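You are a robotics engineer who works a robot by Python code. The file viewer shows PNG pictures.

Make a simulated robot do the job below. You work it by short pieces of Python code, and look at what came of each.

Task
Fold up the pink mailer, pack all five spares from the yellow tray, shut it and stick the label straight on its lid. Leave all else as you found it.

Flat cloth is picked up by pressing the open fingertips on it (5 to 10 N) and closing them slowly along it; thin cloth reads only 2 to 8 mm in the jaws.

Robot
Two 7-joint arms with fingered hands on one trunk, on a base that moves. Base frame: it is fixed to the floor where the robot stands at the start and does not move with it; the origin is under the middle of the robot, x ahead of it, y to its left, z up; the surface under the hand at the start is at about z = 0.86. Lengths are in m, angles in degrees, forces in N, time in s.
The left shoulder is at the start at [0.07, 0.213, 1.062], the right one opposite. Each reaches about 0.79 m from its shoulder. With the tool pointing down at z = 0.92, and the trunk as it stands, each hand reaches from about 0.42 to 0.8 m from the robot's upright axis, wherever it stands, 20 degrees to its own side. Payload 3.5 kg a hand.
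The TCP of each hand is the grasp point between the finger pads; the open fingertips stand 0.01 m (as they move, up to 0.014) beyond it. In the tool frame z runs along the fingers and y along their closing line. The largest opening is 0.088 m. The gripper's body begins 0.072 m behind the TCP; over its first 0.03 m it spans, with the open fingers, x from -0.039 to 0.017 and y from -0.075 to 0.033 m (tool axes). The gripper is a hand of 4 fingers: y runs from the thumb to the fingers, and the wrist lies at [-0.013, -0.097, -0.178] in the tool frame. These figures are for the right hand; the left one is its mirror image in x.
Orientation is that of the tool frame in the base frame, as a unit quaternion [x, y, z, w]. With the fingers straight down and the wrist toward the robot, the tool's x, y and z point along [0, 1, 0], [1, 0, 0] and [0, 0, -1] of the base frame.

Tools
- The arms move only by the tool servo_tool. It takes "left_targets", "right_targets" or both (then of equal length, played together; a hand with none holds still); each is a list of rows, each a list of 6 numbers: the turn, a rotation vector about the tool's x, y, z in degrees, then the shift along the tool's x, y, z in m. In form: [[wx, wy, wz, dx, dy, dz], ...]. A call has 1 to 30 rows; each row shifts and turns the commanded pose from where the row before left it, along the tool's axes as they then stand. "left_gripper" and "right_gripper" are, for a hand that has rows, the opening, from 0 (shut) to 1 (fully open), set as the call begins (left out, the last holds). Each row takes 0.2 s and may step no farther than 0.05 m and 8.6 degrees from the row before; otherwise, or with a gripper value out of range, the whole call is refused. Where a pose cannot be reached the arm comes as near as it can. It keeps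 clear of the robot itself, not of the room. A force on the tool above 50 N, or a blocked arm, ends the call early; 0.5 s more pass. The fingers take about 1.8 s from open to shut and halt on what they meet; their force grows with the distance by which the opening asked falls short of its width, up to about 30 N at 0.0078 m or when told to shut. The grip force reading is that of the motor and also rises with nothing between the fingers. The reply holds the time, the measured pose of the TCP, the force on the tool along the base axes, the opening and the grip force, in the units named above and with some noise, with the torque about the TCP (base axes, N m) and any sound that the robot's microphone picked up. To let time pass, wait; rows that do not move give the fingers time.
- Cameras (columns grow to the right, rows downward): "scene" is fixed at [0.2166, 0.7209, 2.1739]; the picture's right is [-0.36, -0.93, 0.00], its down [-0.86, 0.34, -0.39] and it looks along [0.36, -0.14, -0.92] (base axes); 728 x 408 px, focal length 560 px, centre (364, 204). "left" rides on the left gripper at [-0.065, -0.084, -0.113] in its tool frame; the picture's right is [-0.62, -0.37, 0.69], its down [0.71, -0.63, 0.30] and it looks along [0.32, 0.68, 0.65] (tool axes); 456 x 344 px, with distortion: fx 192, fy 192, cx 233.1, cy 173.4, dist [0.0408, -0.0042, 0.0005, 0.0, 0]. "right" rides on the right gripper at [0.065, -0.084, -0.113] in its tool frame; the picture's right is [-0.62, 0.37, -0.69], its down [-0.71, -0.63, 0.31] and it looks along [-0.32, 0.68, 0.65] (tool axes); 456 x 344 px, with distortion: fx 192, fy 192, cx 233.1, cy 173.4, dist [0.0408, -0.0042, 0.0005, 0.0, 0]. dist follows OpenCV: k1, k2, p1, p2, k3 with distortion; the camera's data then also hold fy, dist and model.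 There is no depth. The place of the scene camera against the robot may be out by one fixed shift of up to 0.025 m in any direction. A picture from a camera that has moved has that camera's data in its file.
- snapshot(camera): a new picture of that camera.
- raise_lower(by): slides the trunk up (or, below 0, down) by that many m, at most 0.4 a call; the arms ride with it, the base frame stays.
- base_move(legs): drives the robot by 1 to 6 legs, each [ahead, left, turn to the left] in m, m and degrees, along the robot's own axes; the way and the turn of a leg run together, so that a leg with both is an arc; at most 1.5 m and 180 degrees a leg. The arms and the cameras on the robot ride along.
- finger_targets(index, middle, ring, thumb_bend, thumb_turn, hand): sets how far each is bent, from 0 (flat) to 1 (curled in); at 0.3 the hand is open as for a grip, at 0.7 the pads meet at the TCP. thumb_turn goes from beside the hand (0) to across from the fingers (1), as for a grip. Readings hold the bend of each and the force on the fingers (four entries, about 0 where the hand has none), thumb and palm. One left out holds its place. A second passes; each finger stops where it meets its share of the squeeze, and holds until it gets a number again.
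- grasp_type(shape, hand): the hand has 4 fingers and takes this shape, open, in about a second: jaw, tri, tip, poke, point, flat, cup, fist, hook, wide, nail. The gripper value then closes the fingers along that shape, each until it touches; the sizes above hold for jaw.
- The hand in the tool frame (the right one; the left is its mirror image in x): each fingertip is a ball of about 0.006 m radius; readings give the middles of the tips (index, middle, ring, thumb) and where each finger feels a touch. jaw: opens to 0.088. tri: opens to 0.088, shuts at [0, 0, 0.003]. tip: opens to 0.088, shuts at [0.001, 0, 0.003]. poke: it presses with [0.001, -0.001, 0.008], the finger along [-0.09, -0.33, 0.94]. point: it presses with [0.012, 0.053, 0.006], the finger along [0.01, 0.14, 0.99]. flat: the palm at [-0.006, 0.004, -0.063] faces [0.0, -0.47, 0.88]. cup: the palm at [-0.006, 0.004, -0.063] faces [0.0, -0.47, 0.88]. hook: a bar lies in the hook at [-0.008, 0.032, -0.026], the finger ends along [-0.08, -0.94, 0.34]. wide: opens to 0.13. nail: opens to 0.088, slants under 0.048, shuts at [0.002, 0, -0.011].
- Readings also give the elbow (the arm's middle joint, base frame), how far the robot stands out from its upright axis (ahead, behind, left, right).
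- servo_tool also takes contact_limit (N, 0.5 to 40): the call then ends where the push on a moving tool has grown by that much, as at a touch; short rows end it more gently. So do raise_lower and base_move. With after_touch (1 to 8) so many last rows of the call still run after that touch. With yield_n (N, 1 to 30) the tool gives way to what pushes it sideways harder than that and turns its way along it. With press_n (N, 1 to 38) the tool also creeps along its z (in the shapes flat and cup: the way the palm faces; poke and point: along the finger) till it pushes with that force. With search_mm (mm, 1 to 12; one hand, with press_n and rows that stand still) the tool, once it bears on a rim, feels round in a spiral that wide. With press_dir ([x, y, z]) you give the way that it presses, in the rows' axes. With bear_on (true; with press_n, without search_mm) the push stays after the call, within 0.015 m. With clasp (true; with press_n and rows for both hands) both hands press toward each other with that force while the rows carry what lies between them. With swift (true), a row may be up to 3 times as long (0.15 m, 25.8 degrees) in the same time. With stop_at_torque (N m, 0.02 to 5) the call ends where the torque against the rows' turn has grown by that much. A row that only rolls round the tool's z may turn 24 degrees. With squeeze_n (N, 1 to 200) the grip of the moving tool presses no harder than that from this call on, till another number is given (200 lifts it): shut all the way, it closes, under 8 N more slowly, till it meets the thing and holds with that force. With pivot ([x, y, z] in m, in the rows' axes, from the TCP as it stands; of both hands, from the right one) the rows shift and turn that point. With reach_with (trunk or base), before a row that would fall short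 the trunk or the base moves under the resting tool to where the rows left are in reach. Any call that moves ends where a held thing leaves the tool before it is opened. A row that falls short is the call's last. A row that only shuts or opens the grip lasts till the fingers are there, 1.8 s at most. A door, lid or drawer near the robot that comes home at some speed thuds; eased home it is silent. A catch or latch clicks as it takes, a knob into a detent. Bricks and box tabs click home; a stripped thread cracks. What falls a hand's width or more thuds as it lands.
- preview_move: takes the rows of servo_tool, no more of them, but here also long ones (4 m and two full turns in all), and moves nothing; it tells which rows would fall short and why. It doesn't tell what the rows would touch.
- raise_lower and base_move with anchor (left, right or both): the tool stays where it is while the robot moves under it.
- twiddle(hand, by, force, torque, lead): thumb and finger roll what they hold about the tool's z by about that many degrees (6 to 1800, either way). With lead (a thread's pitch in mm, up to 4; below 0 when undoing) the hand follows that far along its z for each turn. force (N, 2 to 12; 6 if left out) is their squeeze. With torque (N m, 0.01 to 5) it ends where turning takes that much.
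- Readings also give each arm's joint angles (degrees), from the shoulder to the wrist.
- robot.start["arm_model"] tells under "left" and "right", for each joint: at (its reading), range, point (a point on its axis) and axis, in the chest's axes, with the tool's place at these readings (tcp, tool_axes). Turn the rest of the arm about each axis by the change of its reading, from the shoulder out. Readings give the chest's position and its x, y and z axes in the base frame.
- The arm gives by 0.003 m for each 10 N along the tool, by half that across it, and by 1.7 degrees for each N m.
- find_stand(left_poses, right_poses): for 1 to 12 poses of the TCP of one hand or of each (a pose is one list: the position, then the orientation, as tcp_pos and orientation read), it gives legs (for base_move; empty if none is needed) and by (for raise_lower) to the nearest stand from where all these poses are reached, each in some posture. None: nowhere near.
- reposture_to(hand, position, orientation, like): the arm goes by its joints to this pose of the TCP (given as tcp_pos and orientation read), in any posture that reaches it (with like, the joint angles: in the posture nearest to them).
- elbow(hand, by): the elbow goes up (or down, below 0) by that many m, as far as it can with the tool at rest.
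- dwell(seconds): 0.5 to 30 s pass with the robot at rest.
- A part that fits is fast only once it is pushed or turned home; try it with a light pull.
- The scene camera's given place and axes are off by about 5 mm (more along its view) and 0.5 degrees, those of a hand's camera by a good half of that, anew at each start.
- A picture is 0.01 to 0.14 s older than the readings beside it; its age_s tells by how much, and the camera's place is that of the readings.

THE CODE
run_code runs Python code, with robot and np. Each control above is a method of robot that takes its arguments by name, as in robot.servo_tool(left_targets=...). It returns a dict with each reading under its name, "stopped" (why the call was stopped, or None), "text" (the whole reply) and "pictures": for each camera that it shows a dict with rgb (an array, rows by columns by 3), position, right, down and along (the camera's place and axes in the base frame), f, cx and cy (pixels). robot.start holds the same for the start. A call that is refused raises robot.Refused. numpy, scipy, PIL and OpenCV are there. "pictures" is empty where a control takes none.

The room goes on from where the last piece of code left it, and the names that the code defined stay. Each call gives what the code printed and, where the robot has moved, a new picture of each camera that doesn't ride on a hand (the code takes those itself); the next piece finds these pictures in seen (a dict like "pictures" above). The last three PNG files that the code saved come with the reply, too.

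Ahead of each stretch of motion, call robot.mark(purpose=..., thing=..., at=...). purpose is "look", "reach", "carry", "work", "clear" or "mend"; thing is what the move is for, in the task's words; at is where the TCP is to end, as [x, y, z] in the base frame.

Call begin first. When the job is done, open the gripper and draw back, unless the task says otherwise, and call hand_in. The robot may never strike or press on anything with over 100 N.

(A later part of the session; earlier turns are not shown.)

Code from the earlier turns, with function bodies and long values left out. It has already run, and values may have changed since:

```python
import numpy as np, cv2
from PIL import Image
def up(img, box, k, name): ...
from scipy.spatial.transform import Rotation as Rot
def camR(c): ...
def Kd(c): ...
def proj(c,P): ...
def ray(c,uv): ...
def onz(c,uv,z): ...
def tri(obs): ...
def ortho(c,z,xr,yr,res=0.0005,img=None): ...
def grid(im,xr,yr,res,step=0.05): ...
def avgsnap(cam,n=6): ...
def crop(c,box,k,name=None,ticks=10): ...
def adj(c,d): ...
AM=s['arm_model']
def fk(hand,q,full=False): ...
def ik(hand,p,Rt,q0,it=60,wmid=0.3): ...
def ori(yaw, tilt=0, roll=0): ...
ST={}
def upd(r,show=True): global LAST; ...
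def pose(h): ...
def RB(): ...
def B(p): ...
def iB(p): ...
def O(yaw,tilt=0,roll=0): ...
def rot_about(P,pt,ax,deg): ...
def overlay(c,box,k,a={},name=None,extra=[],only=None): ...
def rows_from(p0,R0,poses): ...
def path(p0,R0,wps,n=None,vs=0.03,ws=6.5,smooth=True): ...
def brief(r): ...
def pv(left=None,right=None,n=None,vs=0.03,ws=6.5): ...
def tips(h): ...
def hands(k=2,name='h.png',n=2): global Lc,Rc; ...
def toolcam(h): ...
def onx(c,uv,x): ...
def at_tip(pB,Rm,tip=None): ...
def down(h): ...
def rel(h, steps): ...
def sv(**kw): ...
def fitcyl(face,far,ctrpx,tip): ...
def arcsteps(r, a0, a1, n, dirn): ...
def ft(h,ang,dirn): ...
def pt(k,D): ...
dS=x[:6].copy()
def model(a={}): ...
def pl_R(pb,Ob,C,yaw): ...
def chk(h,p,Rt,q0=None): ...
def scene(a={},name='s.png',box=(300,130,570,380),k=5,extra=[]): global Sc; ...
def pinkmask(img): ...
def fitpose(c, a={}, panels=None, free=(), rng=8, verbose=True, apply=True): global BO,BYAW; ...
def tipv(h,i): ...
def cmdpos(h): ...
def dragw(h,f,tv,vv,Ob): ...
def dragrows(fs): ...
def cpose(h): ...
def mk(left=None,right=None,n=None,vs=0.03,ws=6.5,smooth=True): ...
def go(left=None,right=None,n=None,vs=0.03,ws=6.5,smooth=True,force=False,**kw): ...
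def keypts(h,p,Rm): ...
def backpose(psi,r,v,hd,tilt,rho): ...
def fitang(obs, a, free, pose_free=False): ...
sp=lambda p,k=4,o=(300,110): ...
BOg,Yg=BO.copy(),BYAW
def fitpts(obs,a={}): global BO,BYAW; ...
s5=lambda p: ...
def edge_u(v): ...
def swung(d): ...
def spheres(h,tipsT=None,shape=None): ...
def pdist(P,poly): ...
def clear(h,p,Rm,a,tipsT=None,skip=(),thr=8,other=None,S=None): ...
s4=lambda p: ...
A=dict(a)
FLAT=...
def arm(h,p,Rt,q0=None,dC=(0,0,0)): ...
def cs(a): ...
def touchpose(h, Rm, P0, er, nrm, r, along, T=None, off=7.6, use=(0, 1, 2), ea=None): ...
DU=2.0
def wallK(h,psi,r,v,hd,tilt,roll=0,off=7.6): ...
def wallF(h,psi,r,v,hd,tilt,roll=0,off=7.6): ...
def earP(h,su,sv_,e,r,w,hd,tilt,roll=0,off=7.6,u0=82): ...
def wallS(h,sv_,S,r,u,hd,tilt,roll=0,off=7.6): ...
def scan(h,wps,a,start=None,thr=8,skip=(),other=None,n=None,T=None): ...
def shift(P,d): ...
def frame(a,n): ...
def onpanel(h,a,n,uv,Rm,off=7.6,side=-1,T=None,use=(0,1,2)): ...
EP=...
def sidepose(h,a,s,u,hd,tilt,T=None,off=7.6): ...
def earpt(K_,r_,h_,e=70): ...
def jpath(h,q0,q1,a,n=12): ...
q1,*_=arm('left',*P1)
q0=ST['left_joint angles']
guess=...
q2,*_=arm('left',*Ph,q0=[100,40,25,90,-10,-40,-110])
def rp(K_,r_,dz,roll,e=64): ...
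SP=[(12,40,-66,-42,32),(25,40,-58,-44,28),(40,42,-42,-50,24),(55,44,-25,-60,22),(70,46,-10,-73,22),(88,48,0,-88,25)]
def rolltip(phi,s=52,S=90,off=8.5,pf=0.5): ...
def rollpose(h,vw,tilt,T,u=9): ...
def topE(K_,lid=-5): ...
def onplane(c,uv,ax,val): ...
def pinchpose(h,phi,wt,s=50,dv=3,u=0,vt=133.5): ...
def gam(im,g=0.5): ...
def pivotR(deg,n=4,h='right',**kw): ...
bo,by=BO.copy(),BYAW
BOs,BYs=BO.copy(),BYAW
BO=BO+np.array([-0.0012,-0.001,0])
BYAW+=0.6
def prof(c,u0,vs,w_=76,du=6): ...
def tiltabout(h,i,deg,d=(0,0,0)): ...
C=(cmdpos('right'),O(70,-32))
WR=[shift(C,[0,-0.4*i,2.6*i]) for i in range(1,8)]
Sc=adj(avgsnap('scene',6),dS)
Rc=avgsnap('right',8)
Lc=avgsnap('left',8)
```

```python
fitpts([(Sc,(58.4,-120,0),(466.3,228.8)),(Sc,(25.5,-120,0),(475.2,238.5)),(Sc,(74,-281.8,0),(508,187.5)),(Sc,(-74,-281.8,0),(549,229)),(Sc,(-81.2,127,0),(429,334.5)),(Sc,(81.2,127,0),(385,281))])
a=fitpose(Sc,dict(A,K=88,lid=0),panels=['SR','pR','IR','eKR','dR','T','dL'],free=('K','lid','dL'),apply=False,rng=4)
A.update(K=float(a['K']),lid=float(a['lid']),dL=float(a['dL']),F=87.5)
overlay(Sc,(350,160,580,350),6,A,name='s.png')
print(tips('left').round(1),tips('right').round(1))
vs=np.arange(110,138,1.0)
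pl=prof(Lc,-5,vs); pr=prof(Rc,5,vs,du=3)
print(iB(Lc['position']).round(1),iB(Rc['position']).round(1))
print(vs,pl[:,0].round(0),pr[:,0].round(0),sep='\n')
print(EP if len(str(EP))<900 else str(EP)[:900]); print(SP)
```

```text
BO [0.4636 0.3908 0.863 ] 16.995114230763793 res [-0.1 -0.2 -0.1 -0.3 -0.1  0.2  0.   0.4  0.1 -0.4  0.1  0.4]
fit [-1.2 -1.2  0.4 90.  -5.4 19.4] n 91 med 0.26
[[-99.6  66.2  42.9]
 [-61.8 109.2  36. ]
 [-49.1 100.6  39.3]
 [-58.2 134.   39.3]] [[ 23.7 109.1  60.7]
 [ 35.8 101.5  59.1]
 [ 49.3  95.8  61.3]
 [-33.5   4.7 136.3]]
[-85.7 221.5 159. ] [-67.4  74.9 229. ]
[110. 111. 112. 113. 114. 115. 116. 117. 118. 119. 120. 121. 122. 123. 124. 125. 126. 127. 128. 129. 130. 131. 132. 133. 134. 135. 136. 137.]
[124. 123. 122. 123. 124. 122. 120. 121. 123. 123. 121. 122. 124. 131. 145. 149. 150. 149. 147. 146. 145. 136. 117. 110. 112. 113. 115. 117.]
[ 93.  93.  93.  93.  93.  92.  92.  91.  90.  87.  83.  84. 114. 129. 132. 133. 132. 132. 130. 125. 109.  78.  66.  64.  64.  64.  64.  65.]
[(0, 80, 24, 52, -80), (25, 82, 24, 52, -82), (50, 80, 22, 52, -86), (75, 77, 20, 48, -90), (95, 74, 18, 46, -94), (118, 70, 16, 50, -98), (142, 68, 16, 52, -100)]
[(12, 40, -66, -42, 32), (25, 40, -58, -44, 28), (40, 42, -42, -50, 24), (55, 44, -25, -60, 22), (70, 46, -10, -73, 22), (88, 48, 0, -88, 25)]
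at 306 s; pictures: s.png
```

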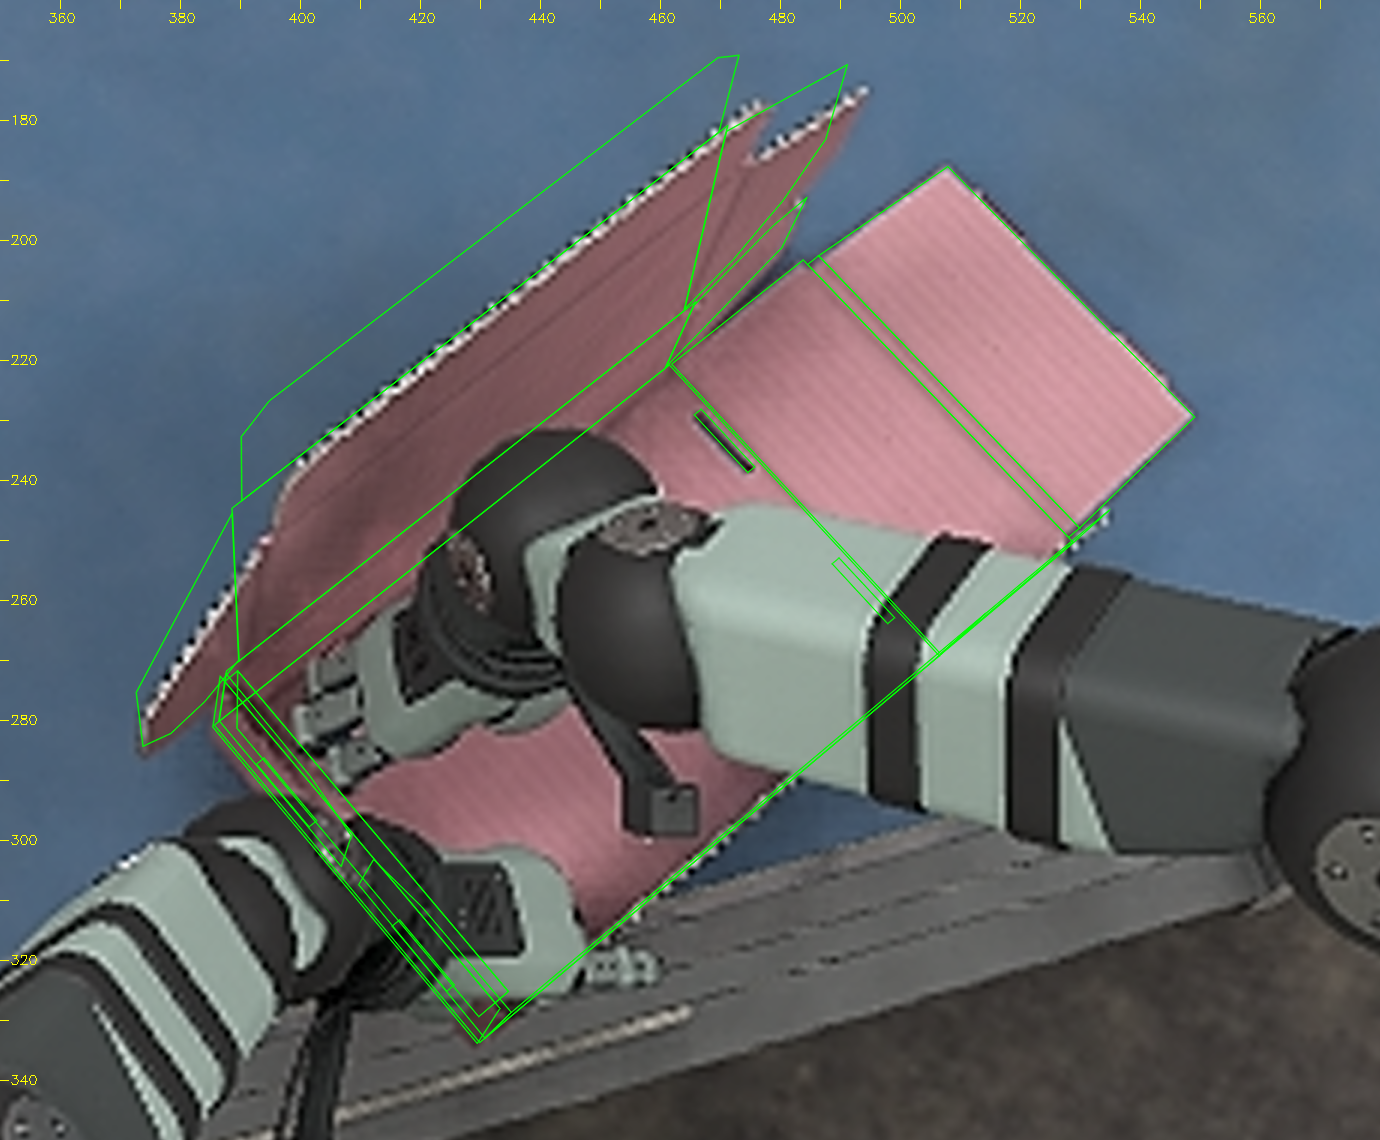

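```python
A.update(K=87.5,lid=1.5,dL=14,F=87.5,SL=90,pL=90,IL=90,T=1)
scene(A,box=(280,110,600,400),k=4); hands()
Image.fromarray(crop(Sc,(0,0,728,408),2,ticks=20)).save('full.png')
print(tips('left').round(),tips('right').round()); print(ST['left_joint angles'],ST['right_joint angles'], ST['chest position'])
print([k for k in ST]); print(DU)
```

```text
[[-100.   66.   43.]
 [ -62.  109.   36.]
 [ -49.  101.   39.]
 [ -58.  134.   39.]] [[ 24. 109.  61.]
 [ 36. 102.  59.]
 [ 49.  96.  61.]
 [-34.   5. 136.]]
[116.3, 24.6, 23.6, 108.9, 0.2, -18.4, -104.5] [111.0, -20.9, 39.1, 61.5, 35.1, -41.4, -73.5] [-0.0507, 0.4189, 1.2346]
['stopped', 'time', 'left_tcp_pos', 'left_orientation', 'left_ft_force', 'left_wrist_torque', 'left_width', 'left_grip_force', 'left_shape', 'left_bend', 'left_finger forces', 'left_fingertips', 'left_joint angles', 'left_elbow', 'right_tcp_pos', 'right_orientation', 'right_ft_force', 'right_wrist_torque', 'right_width', 'right_grip_force', 'right_shape', 'right_bend', 'right_finger forces', 'right_fingertips', 'right_joint angles', 'right_elbow', 'trunk travel left (down, up)', 'robot x, y, heading', 'stands out', 'chest position', 'chest axes', 'arm_model', "left joints allow a turn about the tool's z of", "right joints allow a turn about the tool's z of", 'left_mean force', 'left_still pressing with', 'left_touch', 'right_mean force', 'right_touch', 'right hand out of reach, approached as far as the arm can', 'right_still pressing with', 'stopped in row 7 (left hand)', 'left hand out of reach, approached as far as the arm can', 'stopped in row 4 (left hand)', 'stopped in row 5 (left hand)', 'heard']
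2.0
at 306 s; pictures: s.png, h.png, full.png
```

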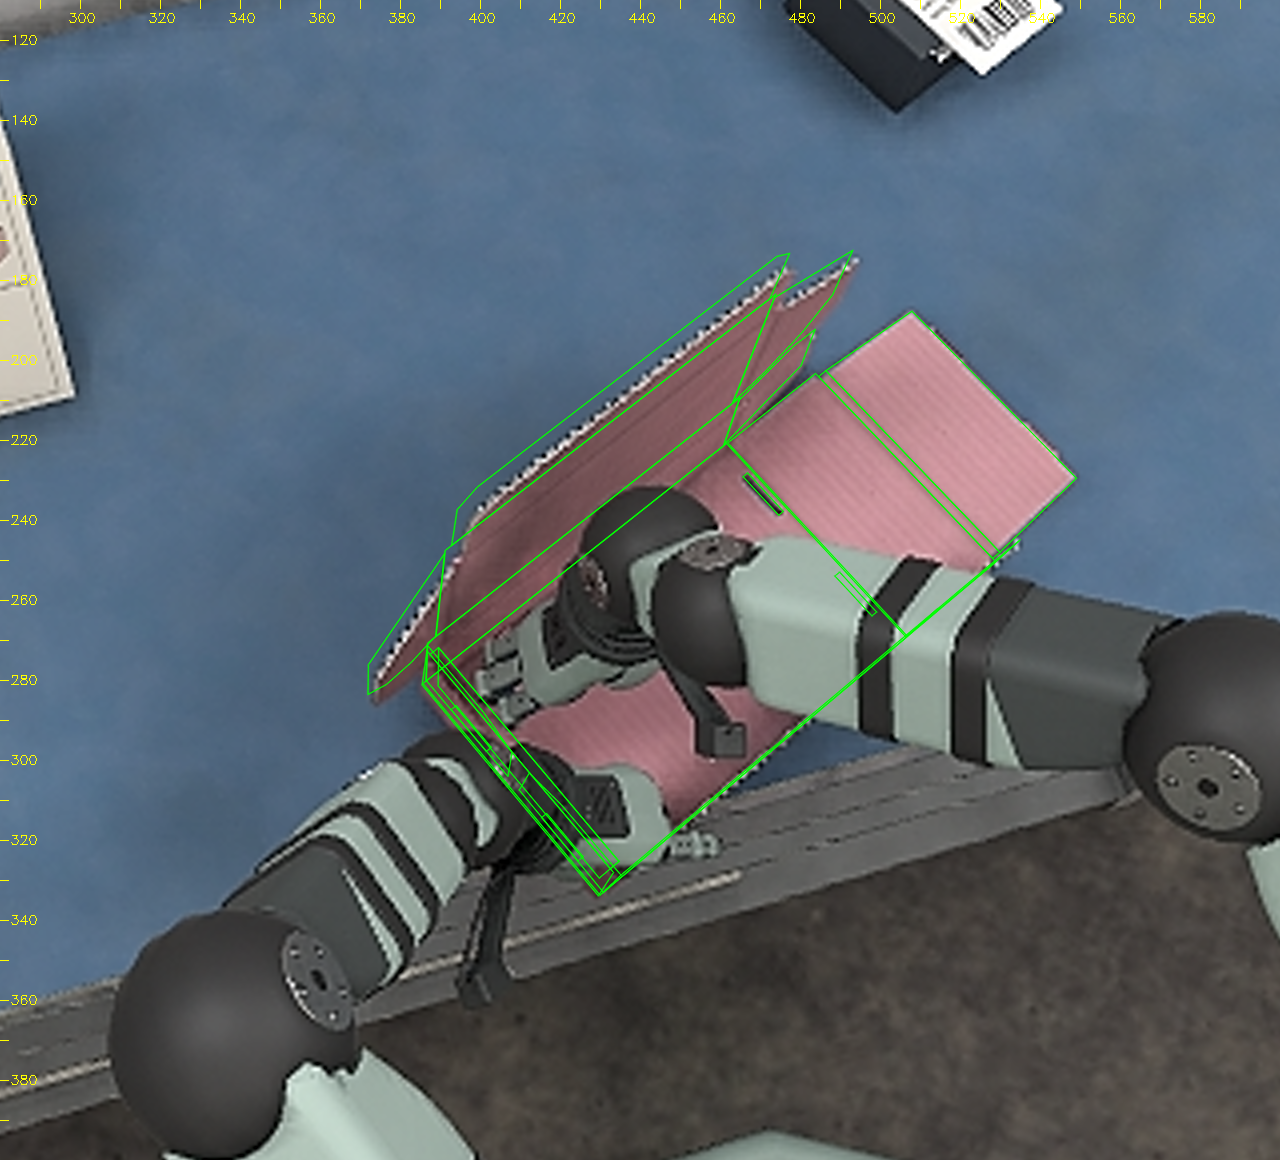

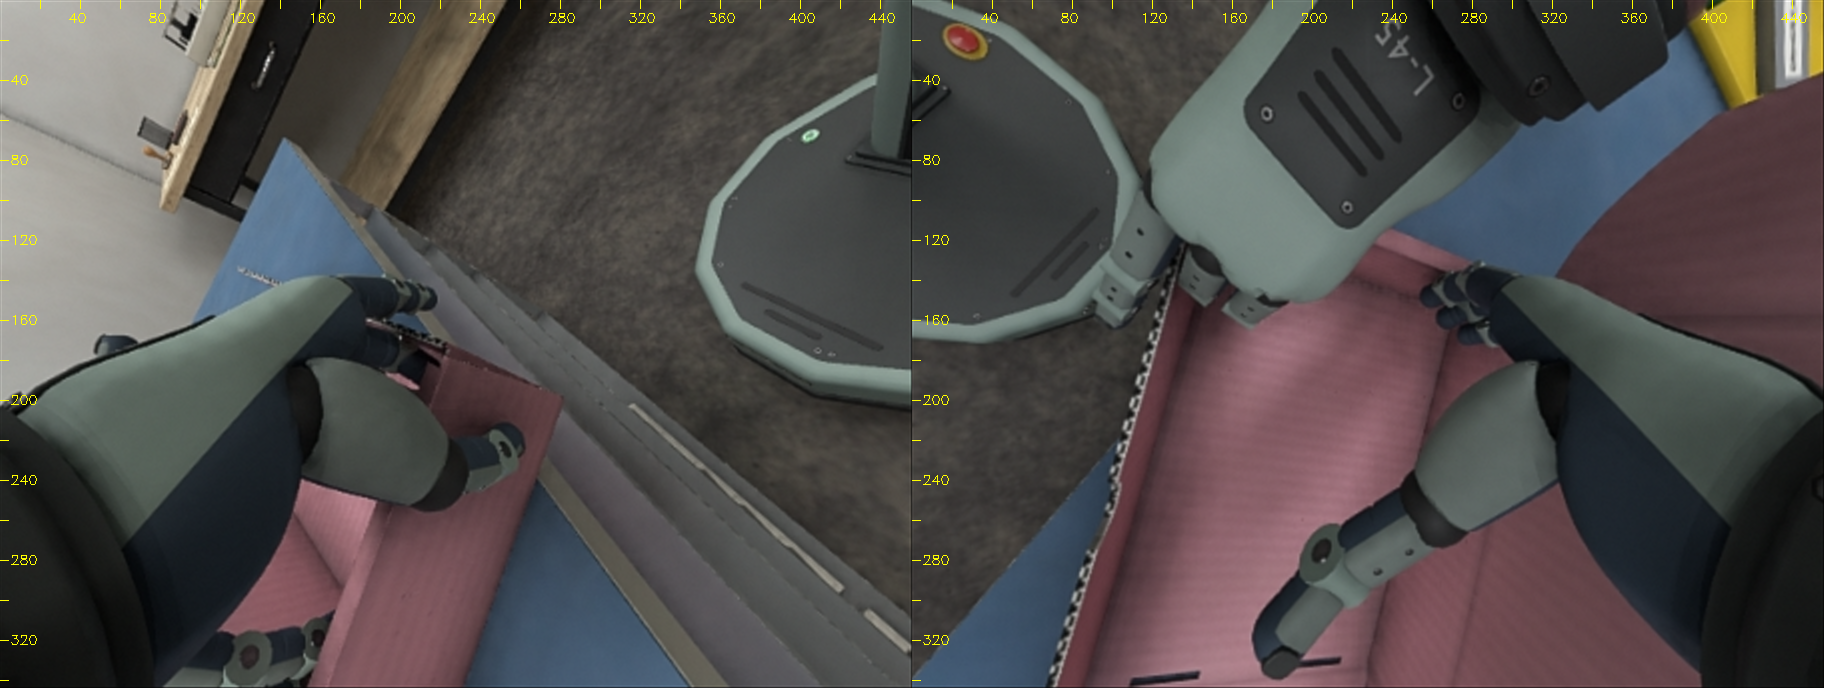

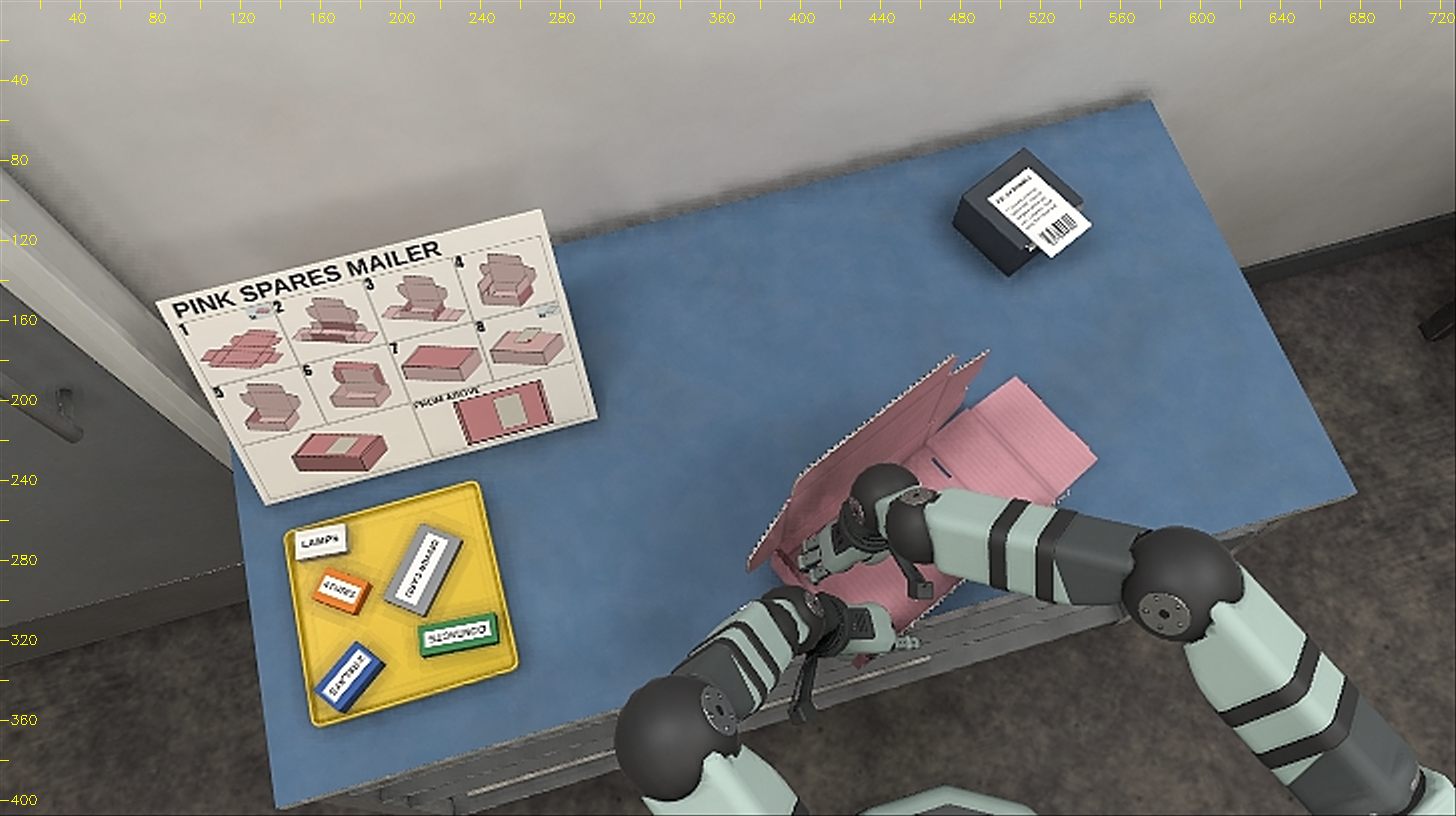

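```python
print(np.array(AM['left']['range']).tolist()); print(np.array(AM['right']['range']).tolist())
print(ST['left_shape'],ST['left_bend'],ST['right_shape'],ST['right_bend'],ST['robot x, y, heading'])
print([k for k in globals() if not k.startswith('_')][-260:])
print(cpose('left')[0]-pose('left')[0], ST['left_finger forces'])
for h in ('left','right'): print(clear(h,*pose(h),A,thr=12))
```

```text
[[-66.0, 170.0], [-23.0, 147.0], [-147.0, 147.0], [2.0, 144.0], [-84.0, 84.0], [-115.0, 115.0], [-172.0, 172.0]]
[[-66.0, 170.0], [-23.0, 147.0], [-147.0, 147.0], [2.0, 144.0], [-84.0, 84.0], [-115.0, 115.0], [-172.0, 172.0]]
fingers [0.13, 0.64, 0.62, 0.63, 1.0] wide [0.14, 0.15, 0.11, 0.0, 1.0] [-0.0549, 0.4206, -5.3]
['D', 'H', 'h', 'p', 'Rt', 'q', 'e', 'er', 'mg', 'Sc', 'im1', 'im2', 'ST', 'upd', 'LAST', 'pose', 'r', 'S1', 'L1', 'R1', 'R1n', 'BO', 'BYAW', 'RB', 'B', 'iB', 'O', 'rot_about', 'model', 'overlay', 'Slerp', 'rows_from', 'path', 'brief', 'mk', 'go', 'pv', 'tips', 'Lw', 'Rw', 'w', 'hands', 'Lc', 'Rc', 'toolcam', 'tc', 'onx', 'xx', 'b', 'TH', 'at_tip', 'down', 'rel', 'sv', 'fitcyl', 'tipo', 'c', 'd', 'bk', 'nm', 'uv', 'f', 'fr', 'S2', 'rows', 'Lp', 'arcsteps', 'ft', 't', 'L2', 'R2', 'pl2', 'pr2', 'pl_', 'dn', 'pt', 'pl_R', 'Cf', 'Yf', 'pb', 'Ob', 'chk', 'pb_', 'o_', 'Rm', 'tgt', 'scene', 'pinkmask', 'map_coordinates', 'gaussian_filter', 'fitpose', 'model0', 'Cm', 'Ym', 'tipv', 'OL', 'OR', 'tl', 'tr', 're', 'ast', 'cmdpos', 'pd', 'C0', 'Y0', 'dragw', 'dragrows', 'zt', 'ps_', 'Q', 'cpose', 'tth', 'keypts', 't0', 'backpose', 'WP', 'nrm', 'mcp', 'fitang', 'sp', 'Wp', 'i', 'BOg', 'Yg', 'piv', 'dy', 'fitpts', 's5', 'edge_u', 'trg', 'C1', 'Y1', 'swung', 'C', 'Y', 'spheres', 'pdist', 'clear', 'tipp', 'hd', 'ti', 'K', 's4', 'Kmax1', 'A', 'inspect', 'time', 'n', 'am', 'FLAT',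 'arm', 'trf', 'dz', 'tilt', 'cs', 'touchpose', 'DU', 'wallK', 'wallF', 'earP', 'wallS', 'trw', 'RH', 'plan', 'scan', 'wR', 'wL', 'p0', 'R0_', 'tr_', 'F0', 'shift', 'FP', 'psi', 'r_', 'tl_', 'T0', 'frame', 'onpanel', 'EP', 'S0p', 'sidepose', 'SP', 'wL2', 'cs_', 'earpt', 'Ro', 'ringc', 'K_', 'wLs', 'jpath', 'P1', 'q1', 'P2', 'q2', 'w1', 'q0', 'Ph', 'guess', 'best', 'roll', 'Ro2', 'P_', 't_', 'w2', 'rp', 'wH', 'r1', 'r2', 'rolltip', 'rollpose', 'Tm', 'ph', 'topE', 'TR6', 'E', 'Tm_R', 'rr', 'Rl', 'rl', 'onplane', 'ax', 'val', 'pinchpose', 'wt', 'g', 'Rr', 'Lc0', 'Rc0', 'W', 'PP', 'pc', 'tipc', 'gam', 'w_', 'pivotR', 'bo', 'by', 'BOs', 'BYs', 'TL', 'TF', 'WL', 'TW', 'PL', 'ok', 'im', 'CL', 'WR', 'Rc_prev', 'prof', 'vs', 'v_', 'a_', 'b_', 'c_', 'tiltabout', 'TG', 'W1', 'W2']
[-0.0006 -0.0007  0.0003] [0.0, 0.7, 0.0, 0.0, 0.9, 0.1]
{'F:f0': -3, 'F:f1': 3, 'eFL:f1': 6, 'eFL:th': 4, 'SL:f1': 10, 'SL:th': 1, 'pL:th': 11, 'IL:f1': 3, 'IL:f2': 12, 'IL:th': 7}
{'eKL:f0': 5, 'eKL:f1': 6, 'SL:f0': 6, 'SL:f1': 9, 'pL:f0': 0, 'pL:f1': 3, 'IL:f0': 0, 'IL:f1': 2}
at 306 s; pictures: scene
```

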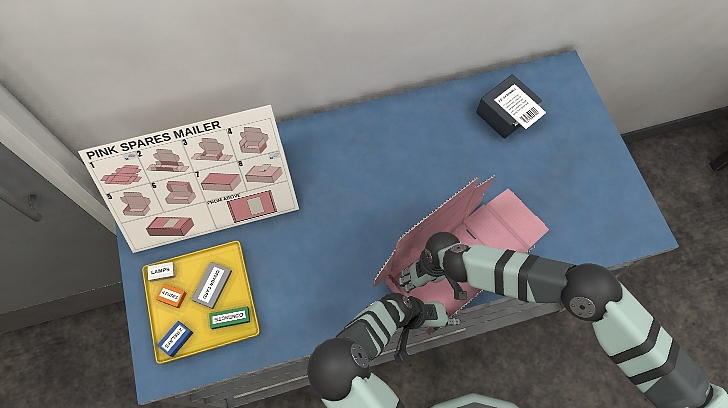

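```python
print(BOs,BYs,bo,by,BOg,Yg)
import contextlib
@contextlib.contextmanager
def boxat(bo_,by_):
    global BO,BYAW
    s=(BO.copy(),BYAW); BO,BYAW=np.array(bo_),by_
    try: yield
    finally: BO,BYAW=s
def turned(piv,deg):
    c=B(list(piv)+[0]); Rz=Rot.from_euler('z',deg,degrees=True).as_matrix(); return c+Rz@(BO-c),BYAW+deg,c,Rz
for piv in [(-60,120),(-60,90),(-20,100),(0,90)]:
  for deg in (-24,-26):
    b_,y_,c,Rz=turned(piv,deg)
    with boxat(b_,y_): print(piv,deg,b_.round(4),round(y_,1),'edge',[round(edge_u(v)) for v in (125,0,-125,-250)])
b_,y_,c,Rz=turned((-60,90),-25.5)
with boxat(b_,y_):
    print(iB(ST['chest position']).round())
    q=None
    for S,s,u,hd,ti in [(0,41,-60,-42,34)]+SP:
        P=sidepose('right',dict(A,SR=S),s,u,-hd,ti,T=FLAT['right']); q,e,er,mg,Pt=arm('right',*P,q0=[20,20,0,110,0,-40,0] if q is None else q)
        print(S,q.round(),round(e*1000,1),round(er,1),round(mg),'elb',Pt[3].round(),'wr',Pt[5].round(),clear('right',*P,dict(A,SR=S,eKR=85,eFR=85),tipsT=FLAT['right']))
```

```text
[0.4127 0.3674 0.863 ] -7.606015423139266 [0.4122 0.3727 0.863 ] -7.411901550673574 [0.4199 0.3763 0.863 ] -8.140775446096074
(-60, 120) -24 [0.416  0.3616 0.863 ] -7.0 edge [-51, -48, -45, -42]
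(-60, 120) -26 [0.4116 0.3601 0.863 ] -9.0 edge [-52, -44, -36, -29]
(-60, 90) -24 [0.4284 0.3627 0.863 ] -7.0 edge [-64, -60, -57, -54]
(-60, 90) -26 [0.425  0.3611 0.863 ] -9.0 edge [-65, -57, -50, -42]
(-20, 100) -24 [0.4228 0.3789 0.863 ] -7.0 edge [-57, -53, -50, -47]
(-20, 100) -26 [0.4193 0.3787 0.863 ] -9.0 edge [-57, -50, -42, -34]
(0, 90) -24 [0.4263 0.3876 0.863 ] -7.0 edge [-59, -56, -53, -49]
(0, 90) -26 [0.4232 0.388  0.863 ] -9.0 edge [-60, -53, -45, -37]
[-480.  -14.  372.]
0 [ -12.   11.  147.   52.   84. -115.  -46.] 187.5 139.0 0 elb [-438. -265.   80.] wr [-390. -146. -125.] {'IR:f0': 0, 'IR:f1': -5, 'IR:f2': -6, 'bench:f1': -12, 'bench:f2': -11}
12 [ -23.  -23.  147.   78.   84. -115. -119.] 380.8 163.0 0 elb [-490.  -99.  118.] wr [-368.  102.   63.] {'IR:f0': 1, 'IR:f1': 0, 'IR:f2': 3}
25 [ -21.  -23.  147.   83.   84. -115. -124.] 371.7 163.4 0 elb [-483.  -98.  116.] wr [-347.   99.   80.] {'IR:f0': 1, 'IR:f1': 4}
40 [ -20.  -23.  147.   82.   84. -115. -131.] 361.2 167.1 0 elb [-476.  -98.  114.] wr [-342.  100.   78.] {'IR:f0': 1, 'IR:f1': 7}
55 [ -20.  -23.  147.   75.   84. -115. -143.] 356.9 175.2 0 elb [-478.  -98.  115.] wr [-362.  105.   55.] {'IR:f0': 1, 'IR:f1': 5}
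70 [  58.   77.  101.  100.   29.  -33. -130.] 0.0 0.0 42 elb [-302. -500.  326.] wr [ -64. -400.  198.] {'IR:f0': 1, 'IR:f1': 1}
88 [  83.   64.   73.   88.   26.  -49. -132.] 0.0 0.0 40 elb [-235. -468.  344.] wr [  -2. -374.  199.] {'IR:f0': 8, 'IR:f1': 1}
at 306 s; pictures: none, as the robot has not moved
```

```python
print(np.round(q0),np.round(q1),np.round(q2),guess)
rng=np.random.default_rng(0); RG=np.array(AM['right']['range'])
def multi(h,P,n=30,dC=(0,0,0)):
    out=[]
    for i in range(n):
        q,e,er,mg,Pt=arm(h,*P,q0=rng.uniform(RG[:,0],RG[:,1])*0.8,dC=dC)
        if e<0.001 and er<0.5 and not any(abs(q-o[0]).max()<15 for o in out): out.append((q,mg,Pt))
    return sorted(out,key=lambda o:-o[1])
b_,y_,c,Rz=turned((-55,110),-24.5)
with boxat(b_,y_):
    print(b_,y_,[round(edge_u(v)) for v in (125,0,-125,-250)])
    for dz in (0,-60,-120):
      for S,s,u,hd,ti in [(0,41,-60,-42,34),SP[2],SP[4]]:
        P=sidepose('right',dict(A,SR=S),s,u,-hd,ti,T=FLAT['right'])
        for q,mg,Pt in multi('right',P,20,(0,0,dz))[:3]: print(dz,S,q.round(),round(mg),'elb',Pt[3].round(),'wr',Pt[5].round())
```

```text
[ 147.   94.  -38.  116.  -28.  -15. -133.] [ 126.   89.  -18.  117.  -29.  -16. -130.] [ 109.   48.   24.   96.  -14.  -28. -102.] [120, 30, 0, 90, -30, -30, -100]
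[0.419  0.3637 0.863 ] -7.504885769236207 [-55, -51, -46, -42]
0 0 [  26.   73.   79.   94.  -44.  -21. -120.] 40 elb [-343. -490.  267.] wr [-233. -412.   22.]
0 0 [   4.   73.  107.   96.  -33.  -23. -126.] 40 elb [-371. -492.  260.] wr [-233. -412.   22.]
0 0 [  38.   71.   63.   93.  -50.  -18. -117.] 34 elb [-326. -487.  270.] wr [-233. -412.   22.]
0 40 [  69.   89.   64.  112.   -7.  -17. -121.] 32 elb [-362. -512.  348.] wr [-171. -415.  145.]
0 40 [  52.   89.   81.  112.   -6.  -17. -121.] 32 elb [-363. -512.  347.] wr [-171. -415.  145.]
0 40 [ 113.   57.  -14.  109.  -53.  -10. -104.] 31 elb [-237. -465.  405.] wr [-171. -415.  145.]
0 70 [  67.   77.   90.  100.   26.  -34. -129.] 43 elb [-301. -496.  335.] wr [ -64. -400.  198.]
0 70 [  98.   75.   50.  101.   11.  -36. -122.] 43 elb [-286. -493.  367.] wr [ -64. -400.  198.]
0 70 [ 115.   67.   22.  101.   -8.  -36. -113.] 43 elb [-262. -480.  401.] wr [ -64. -400.  198.]
-60 0 [  58.   82.   48.  108.  -43.  -17. -121.] 36 elb [-344. -506.  262.] wr [-233. -412.   22.]
-60 0 [  40.   83.   70.  108.  -39.  -18. -122.] 36 elb [-356. -507.  258.] wr [-233. -412.   22.]
-60 0 [ 139.  106.  -14.  110.  -14.  -21. -132.] 31 elb [-424. -501.  227.] wr [-233. -412.   22.]
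-60 40 [ 136.   57.  -27.  119.  -47.  -12. -103.] 25 elb [-266. -468.  401.] wr [-171. -415.  145.]
-60 40 [  92.   98.   56.  120.   10.  -17. -119.] 24 elb [-404. -514.  295.] wr [-171. -415.  145.]
-60 40 [  34.   97.  107.  120.   -1.  -17. -116.] 24 elb [-384. -514.  323.] wr [-171. -415.  145.]
-60 70 [  70.   81.   98.  106.   35.  -34. -124.] 38 elb [-314. -502.  290.] wr [ -64. -400.  198.]
-60 70 [ 103.   80.   60.  106.   25.  -36. -120.] 38 elb [-310. -501.  314.] wr [ -64. -400.  198.]
-60 70 [ 115.   78.   45.  107.   20.  -36. -118.] 37 elb [-306. -500.  327.] wr [ -64. -400.  198.]
-120 0 [ 118.   71.  -20.  118.  -58.  -11. -115.] 26 elb [-297. -497.  268.] wr [-233. -412.   22.]
-120 0 [  35.   94.   82.  120.  -31.  -16. -122.] 24 elb [-386. -514.  243.] wr [-233. -412.   22.]
-120 0 [  66.   95.   54.  120.  -27.  -17. -123.] 24 elb [-397. -514.  238.] wr [-233. -412.   22.]
-120 40 [144.  43. -39. 124. -58. -13. -95.] 20 elb [-252. -429.  401.] wr [-171. -415.  145.]
-120 40 [ 114.  106.   55.  126.   30.  -17. -114.] 18 elb [-434. -510.  212.] wr [-171. -415.  145.]
-120 40 [  85.  103.   77.  126.   19.  -18. -112.] 18 elb [-426. -513.  249.] wr [-171. -415.  145.]
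-120 70 [ 100.   83.   77.  109.   37.  -37. -117.] 35 elb [-321. -505.  257.] wr [ -64. -400.  198.]
-120 70 [ 115.   82.   61.  109.   33.  -38. -115.] 35 elb [-321. -504.  266.] wr [ -64. -400.  198.]
-120 70 [141.  35. -24. 107. -57. -33. -82.] 27 elb [-223. -393.  416.] wr [ -64. -400.  198.]
at 306 s; pictures: none, as the robot has not moved
```

```python
TWr=np.array(ST['right_fingertips'])
W0=shift(cpose('right'),(-8,-30,4))
W1=at_tip([-62,-85,48],O(84,-29),TWr[0]); W2=at_tip([-74,-102,42],O(88,-28),TWr[0])
scan('right',[W0,W1,W2],A,thr=6,other=('left',)+pose('left'))
piv=(-55,110); 
def turnP(P,deg):
    _,_,c,Rz=turned(piv,deg); return (c+Rz@(P[0]-c),Rz@P[1])
print(robot.preview_move(**mk(right=[W0,W1,W2]+[turnP(W2,d) for d in (-8,-16,-25)]))['text'])
Lp=cpose('left'); print(robot.preview_move(**mk(left=[turnP(Lp,d) for d in (-8,-16,-24.5)]))['text'])
q=None
for P in (W1,W2,turnP(W2,-25)):
    q,e,er,mg,Pt=arm('right',*P,q0=q); print(q.round(),mg,Pt[3].round(),Pt[5].round())
q,e,er,mg,Pt=arm('left',*turnP(Lp,-24.5)); print(q.round(),mg,Pt[3].round(),Pt[5].round())
```

```text
r 11 {'F:f0': 2}
every row is in reach
right fingertips at the last pose, as now bent (base frame): [[0.331, 0.272, 0.905], [0.345, 0.27, 0.904], [0.359, 0.27, 0.906], [0.314, 0.149, 0.972]]
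every row is in reach
left fingertips at the last pose, as now bent (base frame): [[0.327, 0.441, 0.907], [0.371, 0.479, 0.9], [0.382, 0.469, 0.902], [0.379, 0.504, 0.903]]
[ 117.    5.   24.   84.   20.  -36. -111.] 28.14341875188287 [-255. -165.  483.] [ -51. -152.  274.]
[ 117.    6.   20.   84.   14.  -36. -114.] 28.873521067556258 [-257. -170.  483.] [ -58. -172.  267.]
[125.  21.  27. 117.  25. -11. -91.] 27.267627317714044 [-312. -225.  511.] [-177. -144.  267.]
[ 116.   14.   16.   99.   -8.  -37. -118.] 37.16924984397597 [-65. 303. 472.] [ 18. 167. 224.]
at 306 s; pictures: scene
```

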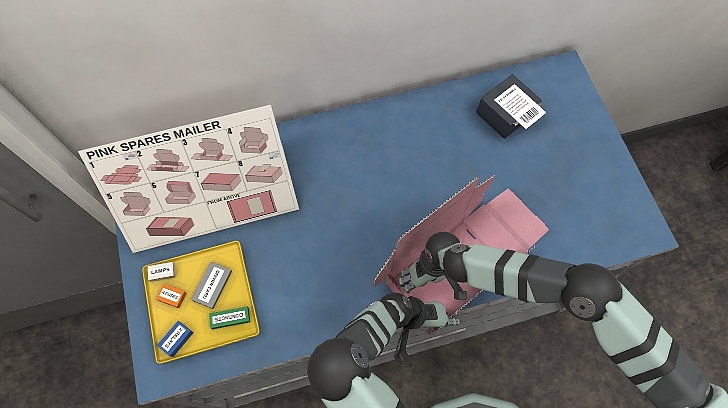

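```python
robot.mark(purpose='reach',thing='pink mailer front wall',at=W2[0].tolist())
r=go(right=[W0,W1,W2],vs=0.028)
if r['stopped'] is None and abs(np.array(ST['right_ft_force'])).max()<4:
    Lp=cpose('left'); Rp=cpose('right')
    wl=[turnP(Lp,d) for d in np.linspace(0,-24.5,7)[1:]]; wr=[turnP(Rp,d) for d in np.linspace(0,-25,7)[1:]]
    robot.mark(purpose='work',thing='pink mailer',at=wr[-1][0].tolist())
    r=go(left=wl,right=wr,n=10)
    BO,BYAW,_,_=turned(piv,-24.5)
    print(tips('left').round(),tips('right').round())
scene(A,box=(320,150,600,400),k=4); hands()
```

```text
t 307.1 stopped: stopped in row 2 (left hand): the held thing left the tool; the commanded pose is now the measured one
  left B [-63.7 125.   39.5] F(box) [-0.5  0.4 -0.2] w 0.0654 g 0.2 ff [0.0, 0.0, 0.0, 0.0, 0.0, 0.0] q [ 116.   25.   24.  109.    0.  -18. -105.]
  right B [-7.3 46.4 88.4] F(box) [-0.1  1.   0.8] w 0.1295 g 0.0 ff [0.0, 0.0, 0.0, 0.0, 0.0, 0.0] q [112. -20.  39.  63.  34. -41. -73.]
  > right joints allow a turn about the tool's z of: [30.0, -10.0]
  > stopped in row 2 (left hand): the held thing left the tool; the commanded pose is now the measured one
at 307 s; pictures: scene, s.png, h.png
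```

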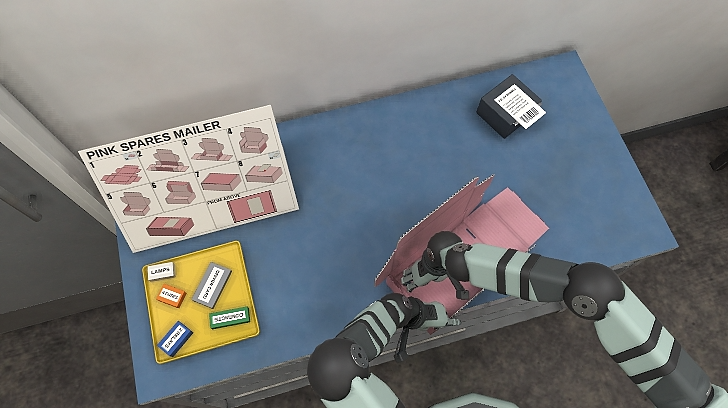

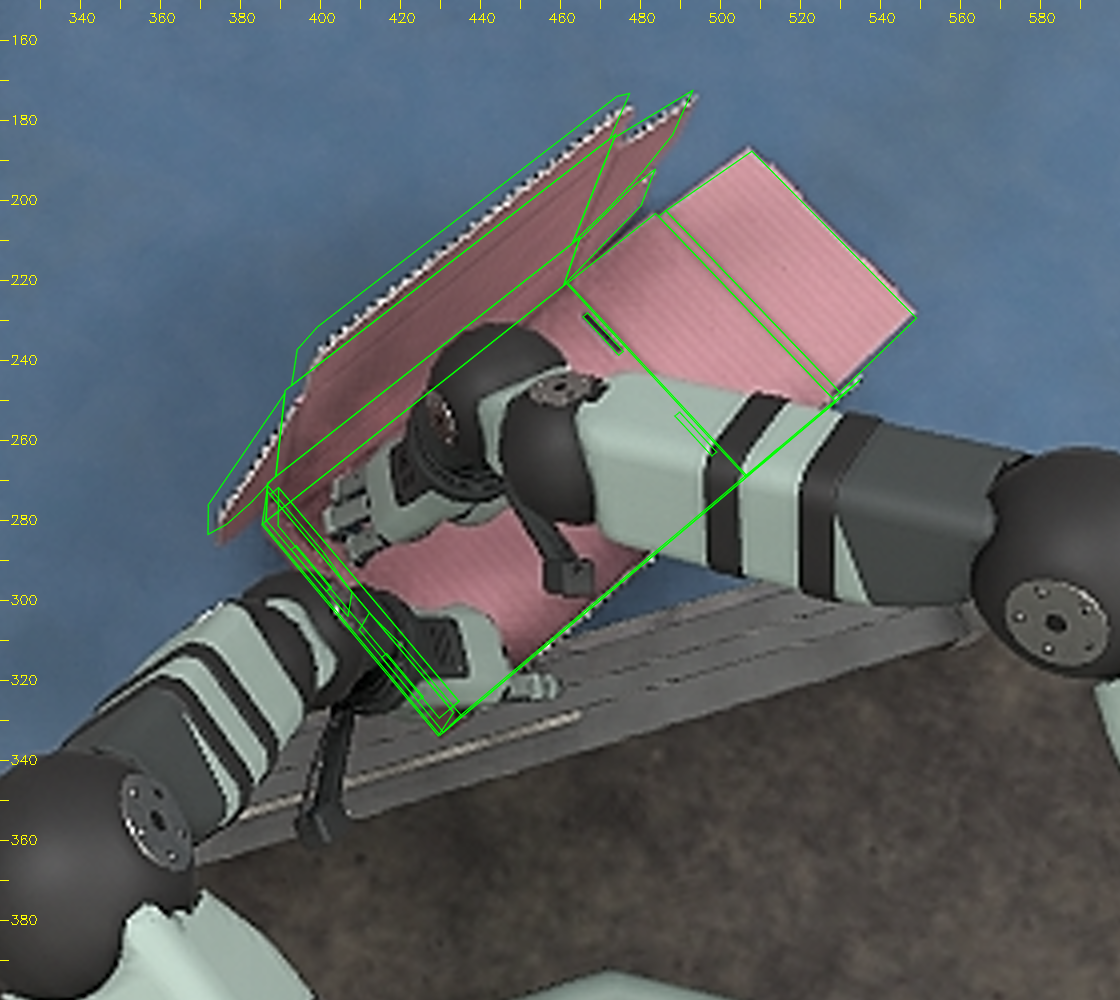

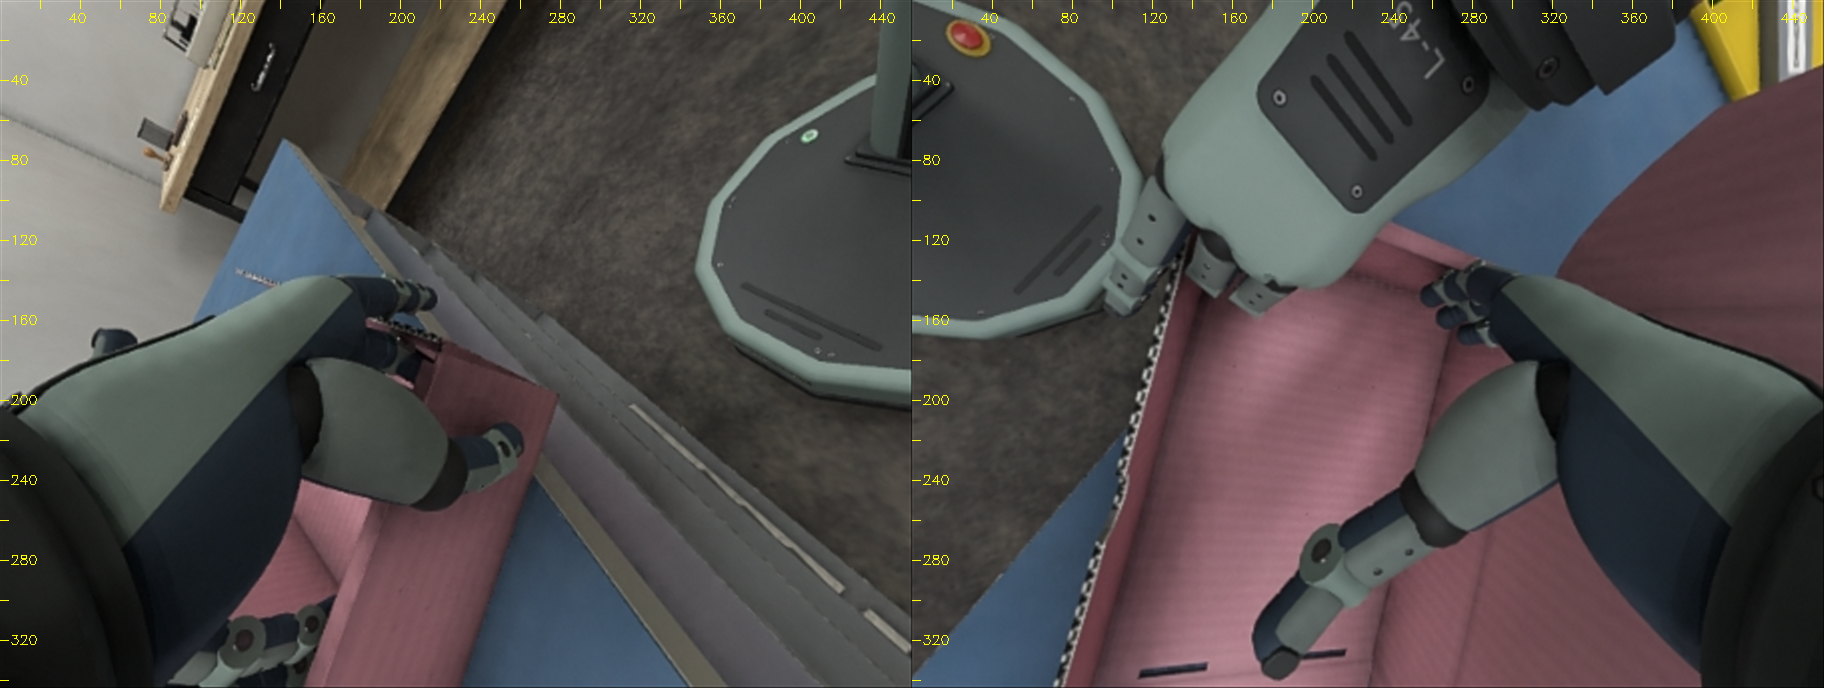

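```python
robot.mark(purpose='reach',thing='pink mailer front wall',at=W2[0].tolist())
r=go(right=[W1,W2],vs=0.028)
if r['stopped'] is None and abs(np.array(ST['right_ft_force'])).max()<4:
    Lp=cpose('left'); Rp=cpose('right')
    wl=[turnP(Lp,d) for d in np.linspace(0,-24.5,7)[1:]]; wr=[turnP(Rp,d) for d in np.linspace(0,-25,7)[1:]]
    robot.mark(purpose='work',thing='pink mailer',at=wr[-1][0].tolist())
    r=go(left=wl,right=wr,n=10)
    if r['stopped'] is None: BO,BYAW,_,_=turned(piv,-24.5)
    print(tips('left').round(),tips('right').round())
scene(A,box=(320,150,600,400),k=4); hands()
```

```text
t 309.7 stopped: None
  left B [-64.5 123.5  39.9] F(box) [ 0.  -0.6  0.9] w 0.0654 g 0.0 ff [0.1, 0.0, 0.1, 0.0, 0.0, 0.1] q [ 116.   25.   24.  109.    0.  -18. -105.]
  right B [ -69.9 -170.    63.6] F(box) [ 1.  -0.2  0.7] w 0.1295 g 0.1 ff [0.7, 0.0, 0.0, 0.0, 0.0, 0.1] q [ 118.    7.   21.   85.   16.  -36. -115.]
  > right joints allow a turn about the tool's z of: [160.0, -70.0]
t 312.7 stopped: None
  left B [-56.4 124.7  39.9] F(box) [-0.4  1.2  0.2] w 0.0652 g 0.2 ff [0.2, 0.0, 0.0, 0.0, 0.4, 0.0] q [ 116.   17.   20.   99.   -2.  -37. -121.]
  right B [-187.9 -137.9   63. ] F(box) [ 0.8 -0.8 -0.1] w 0.1293 g 0.0 ff [0.4, 0.0, 0.1, 0.1, 0.0, 0.1] q [127.  19.  24. 118.  21. -11. -90.]
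  > left joints allow a turn about the tool's z of: [70.0, -100.0]
  > right joints allow a turn about the tool's z of: [100.0, -90.0]
[[-101.   64.   44.]
 [ -61.  106.   36.]
 [ -49.   98.   39.]
 [ -58.  131.   40.]] [[ -75. -103.   40.]
 [ -61. -104.   40.]
 [ -47. -102.   42.]
 [ -77. -227.  108.]]
at 313 s; pictures: scene, s.png, h.png
```

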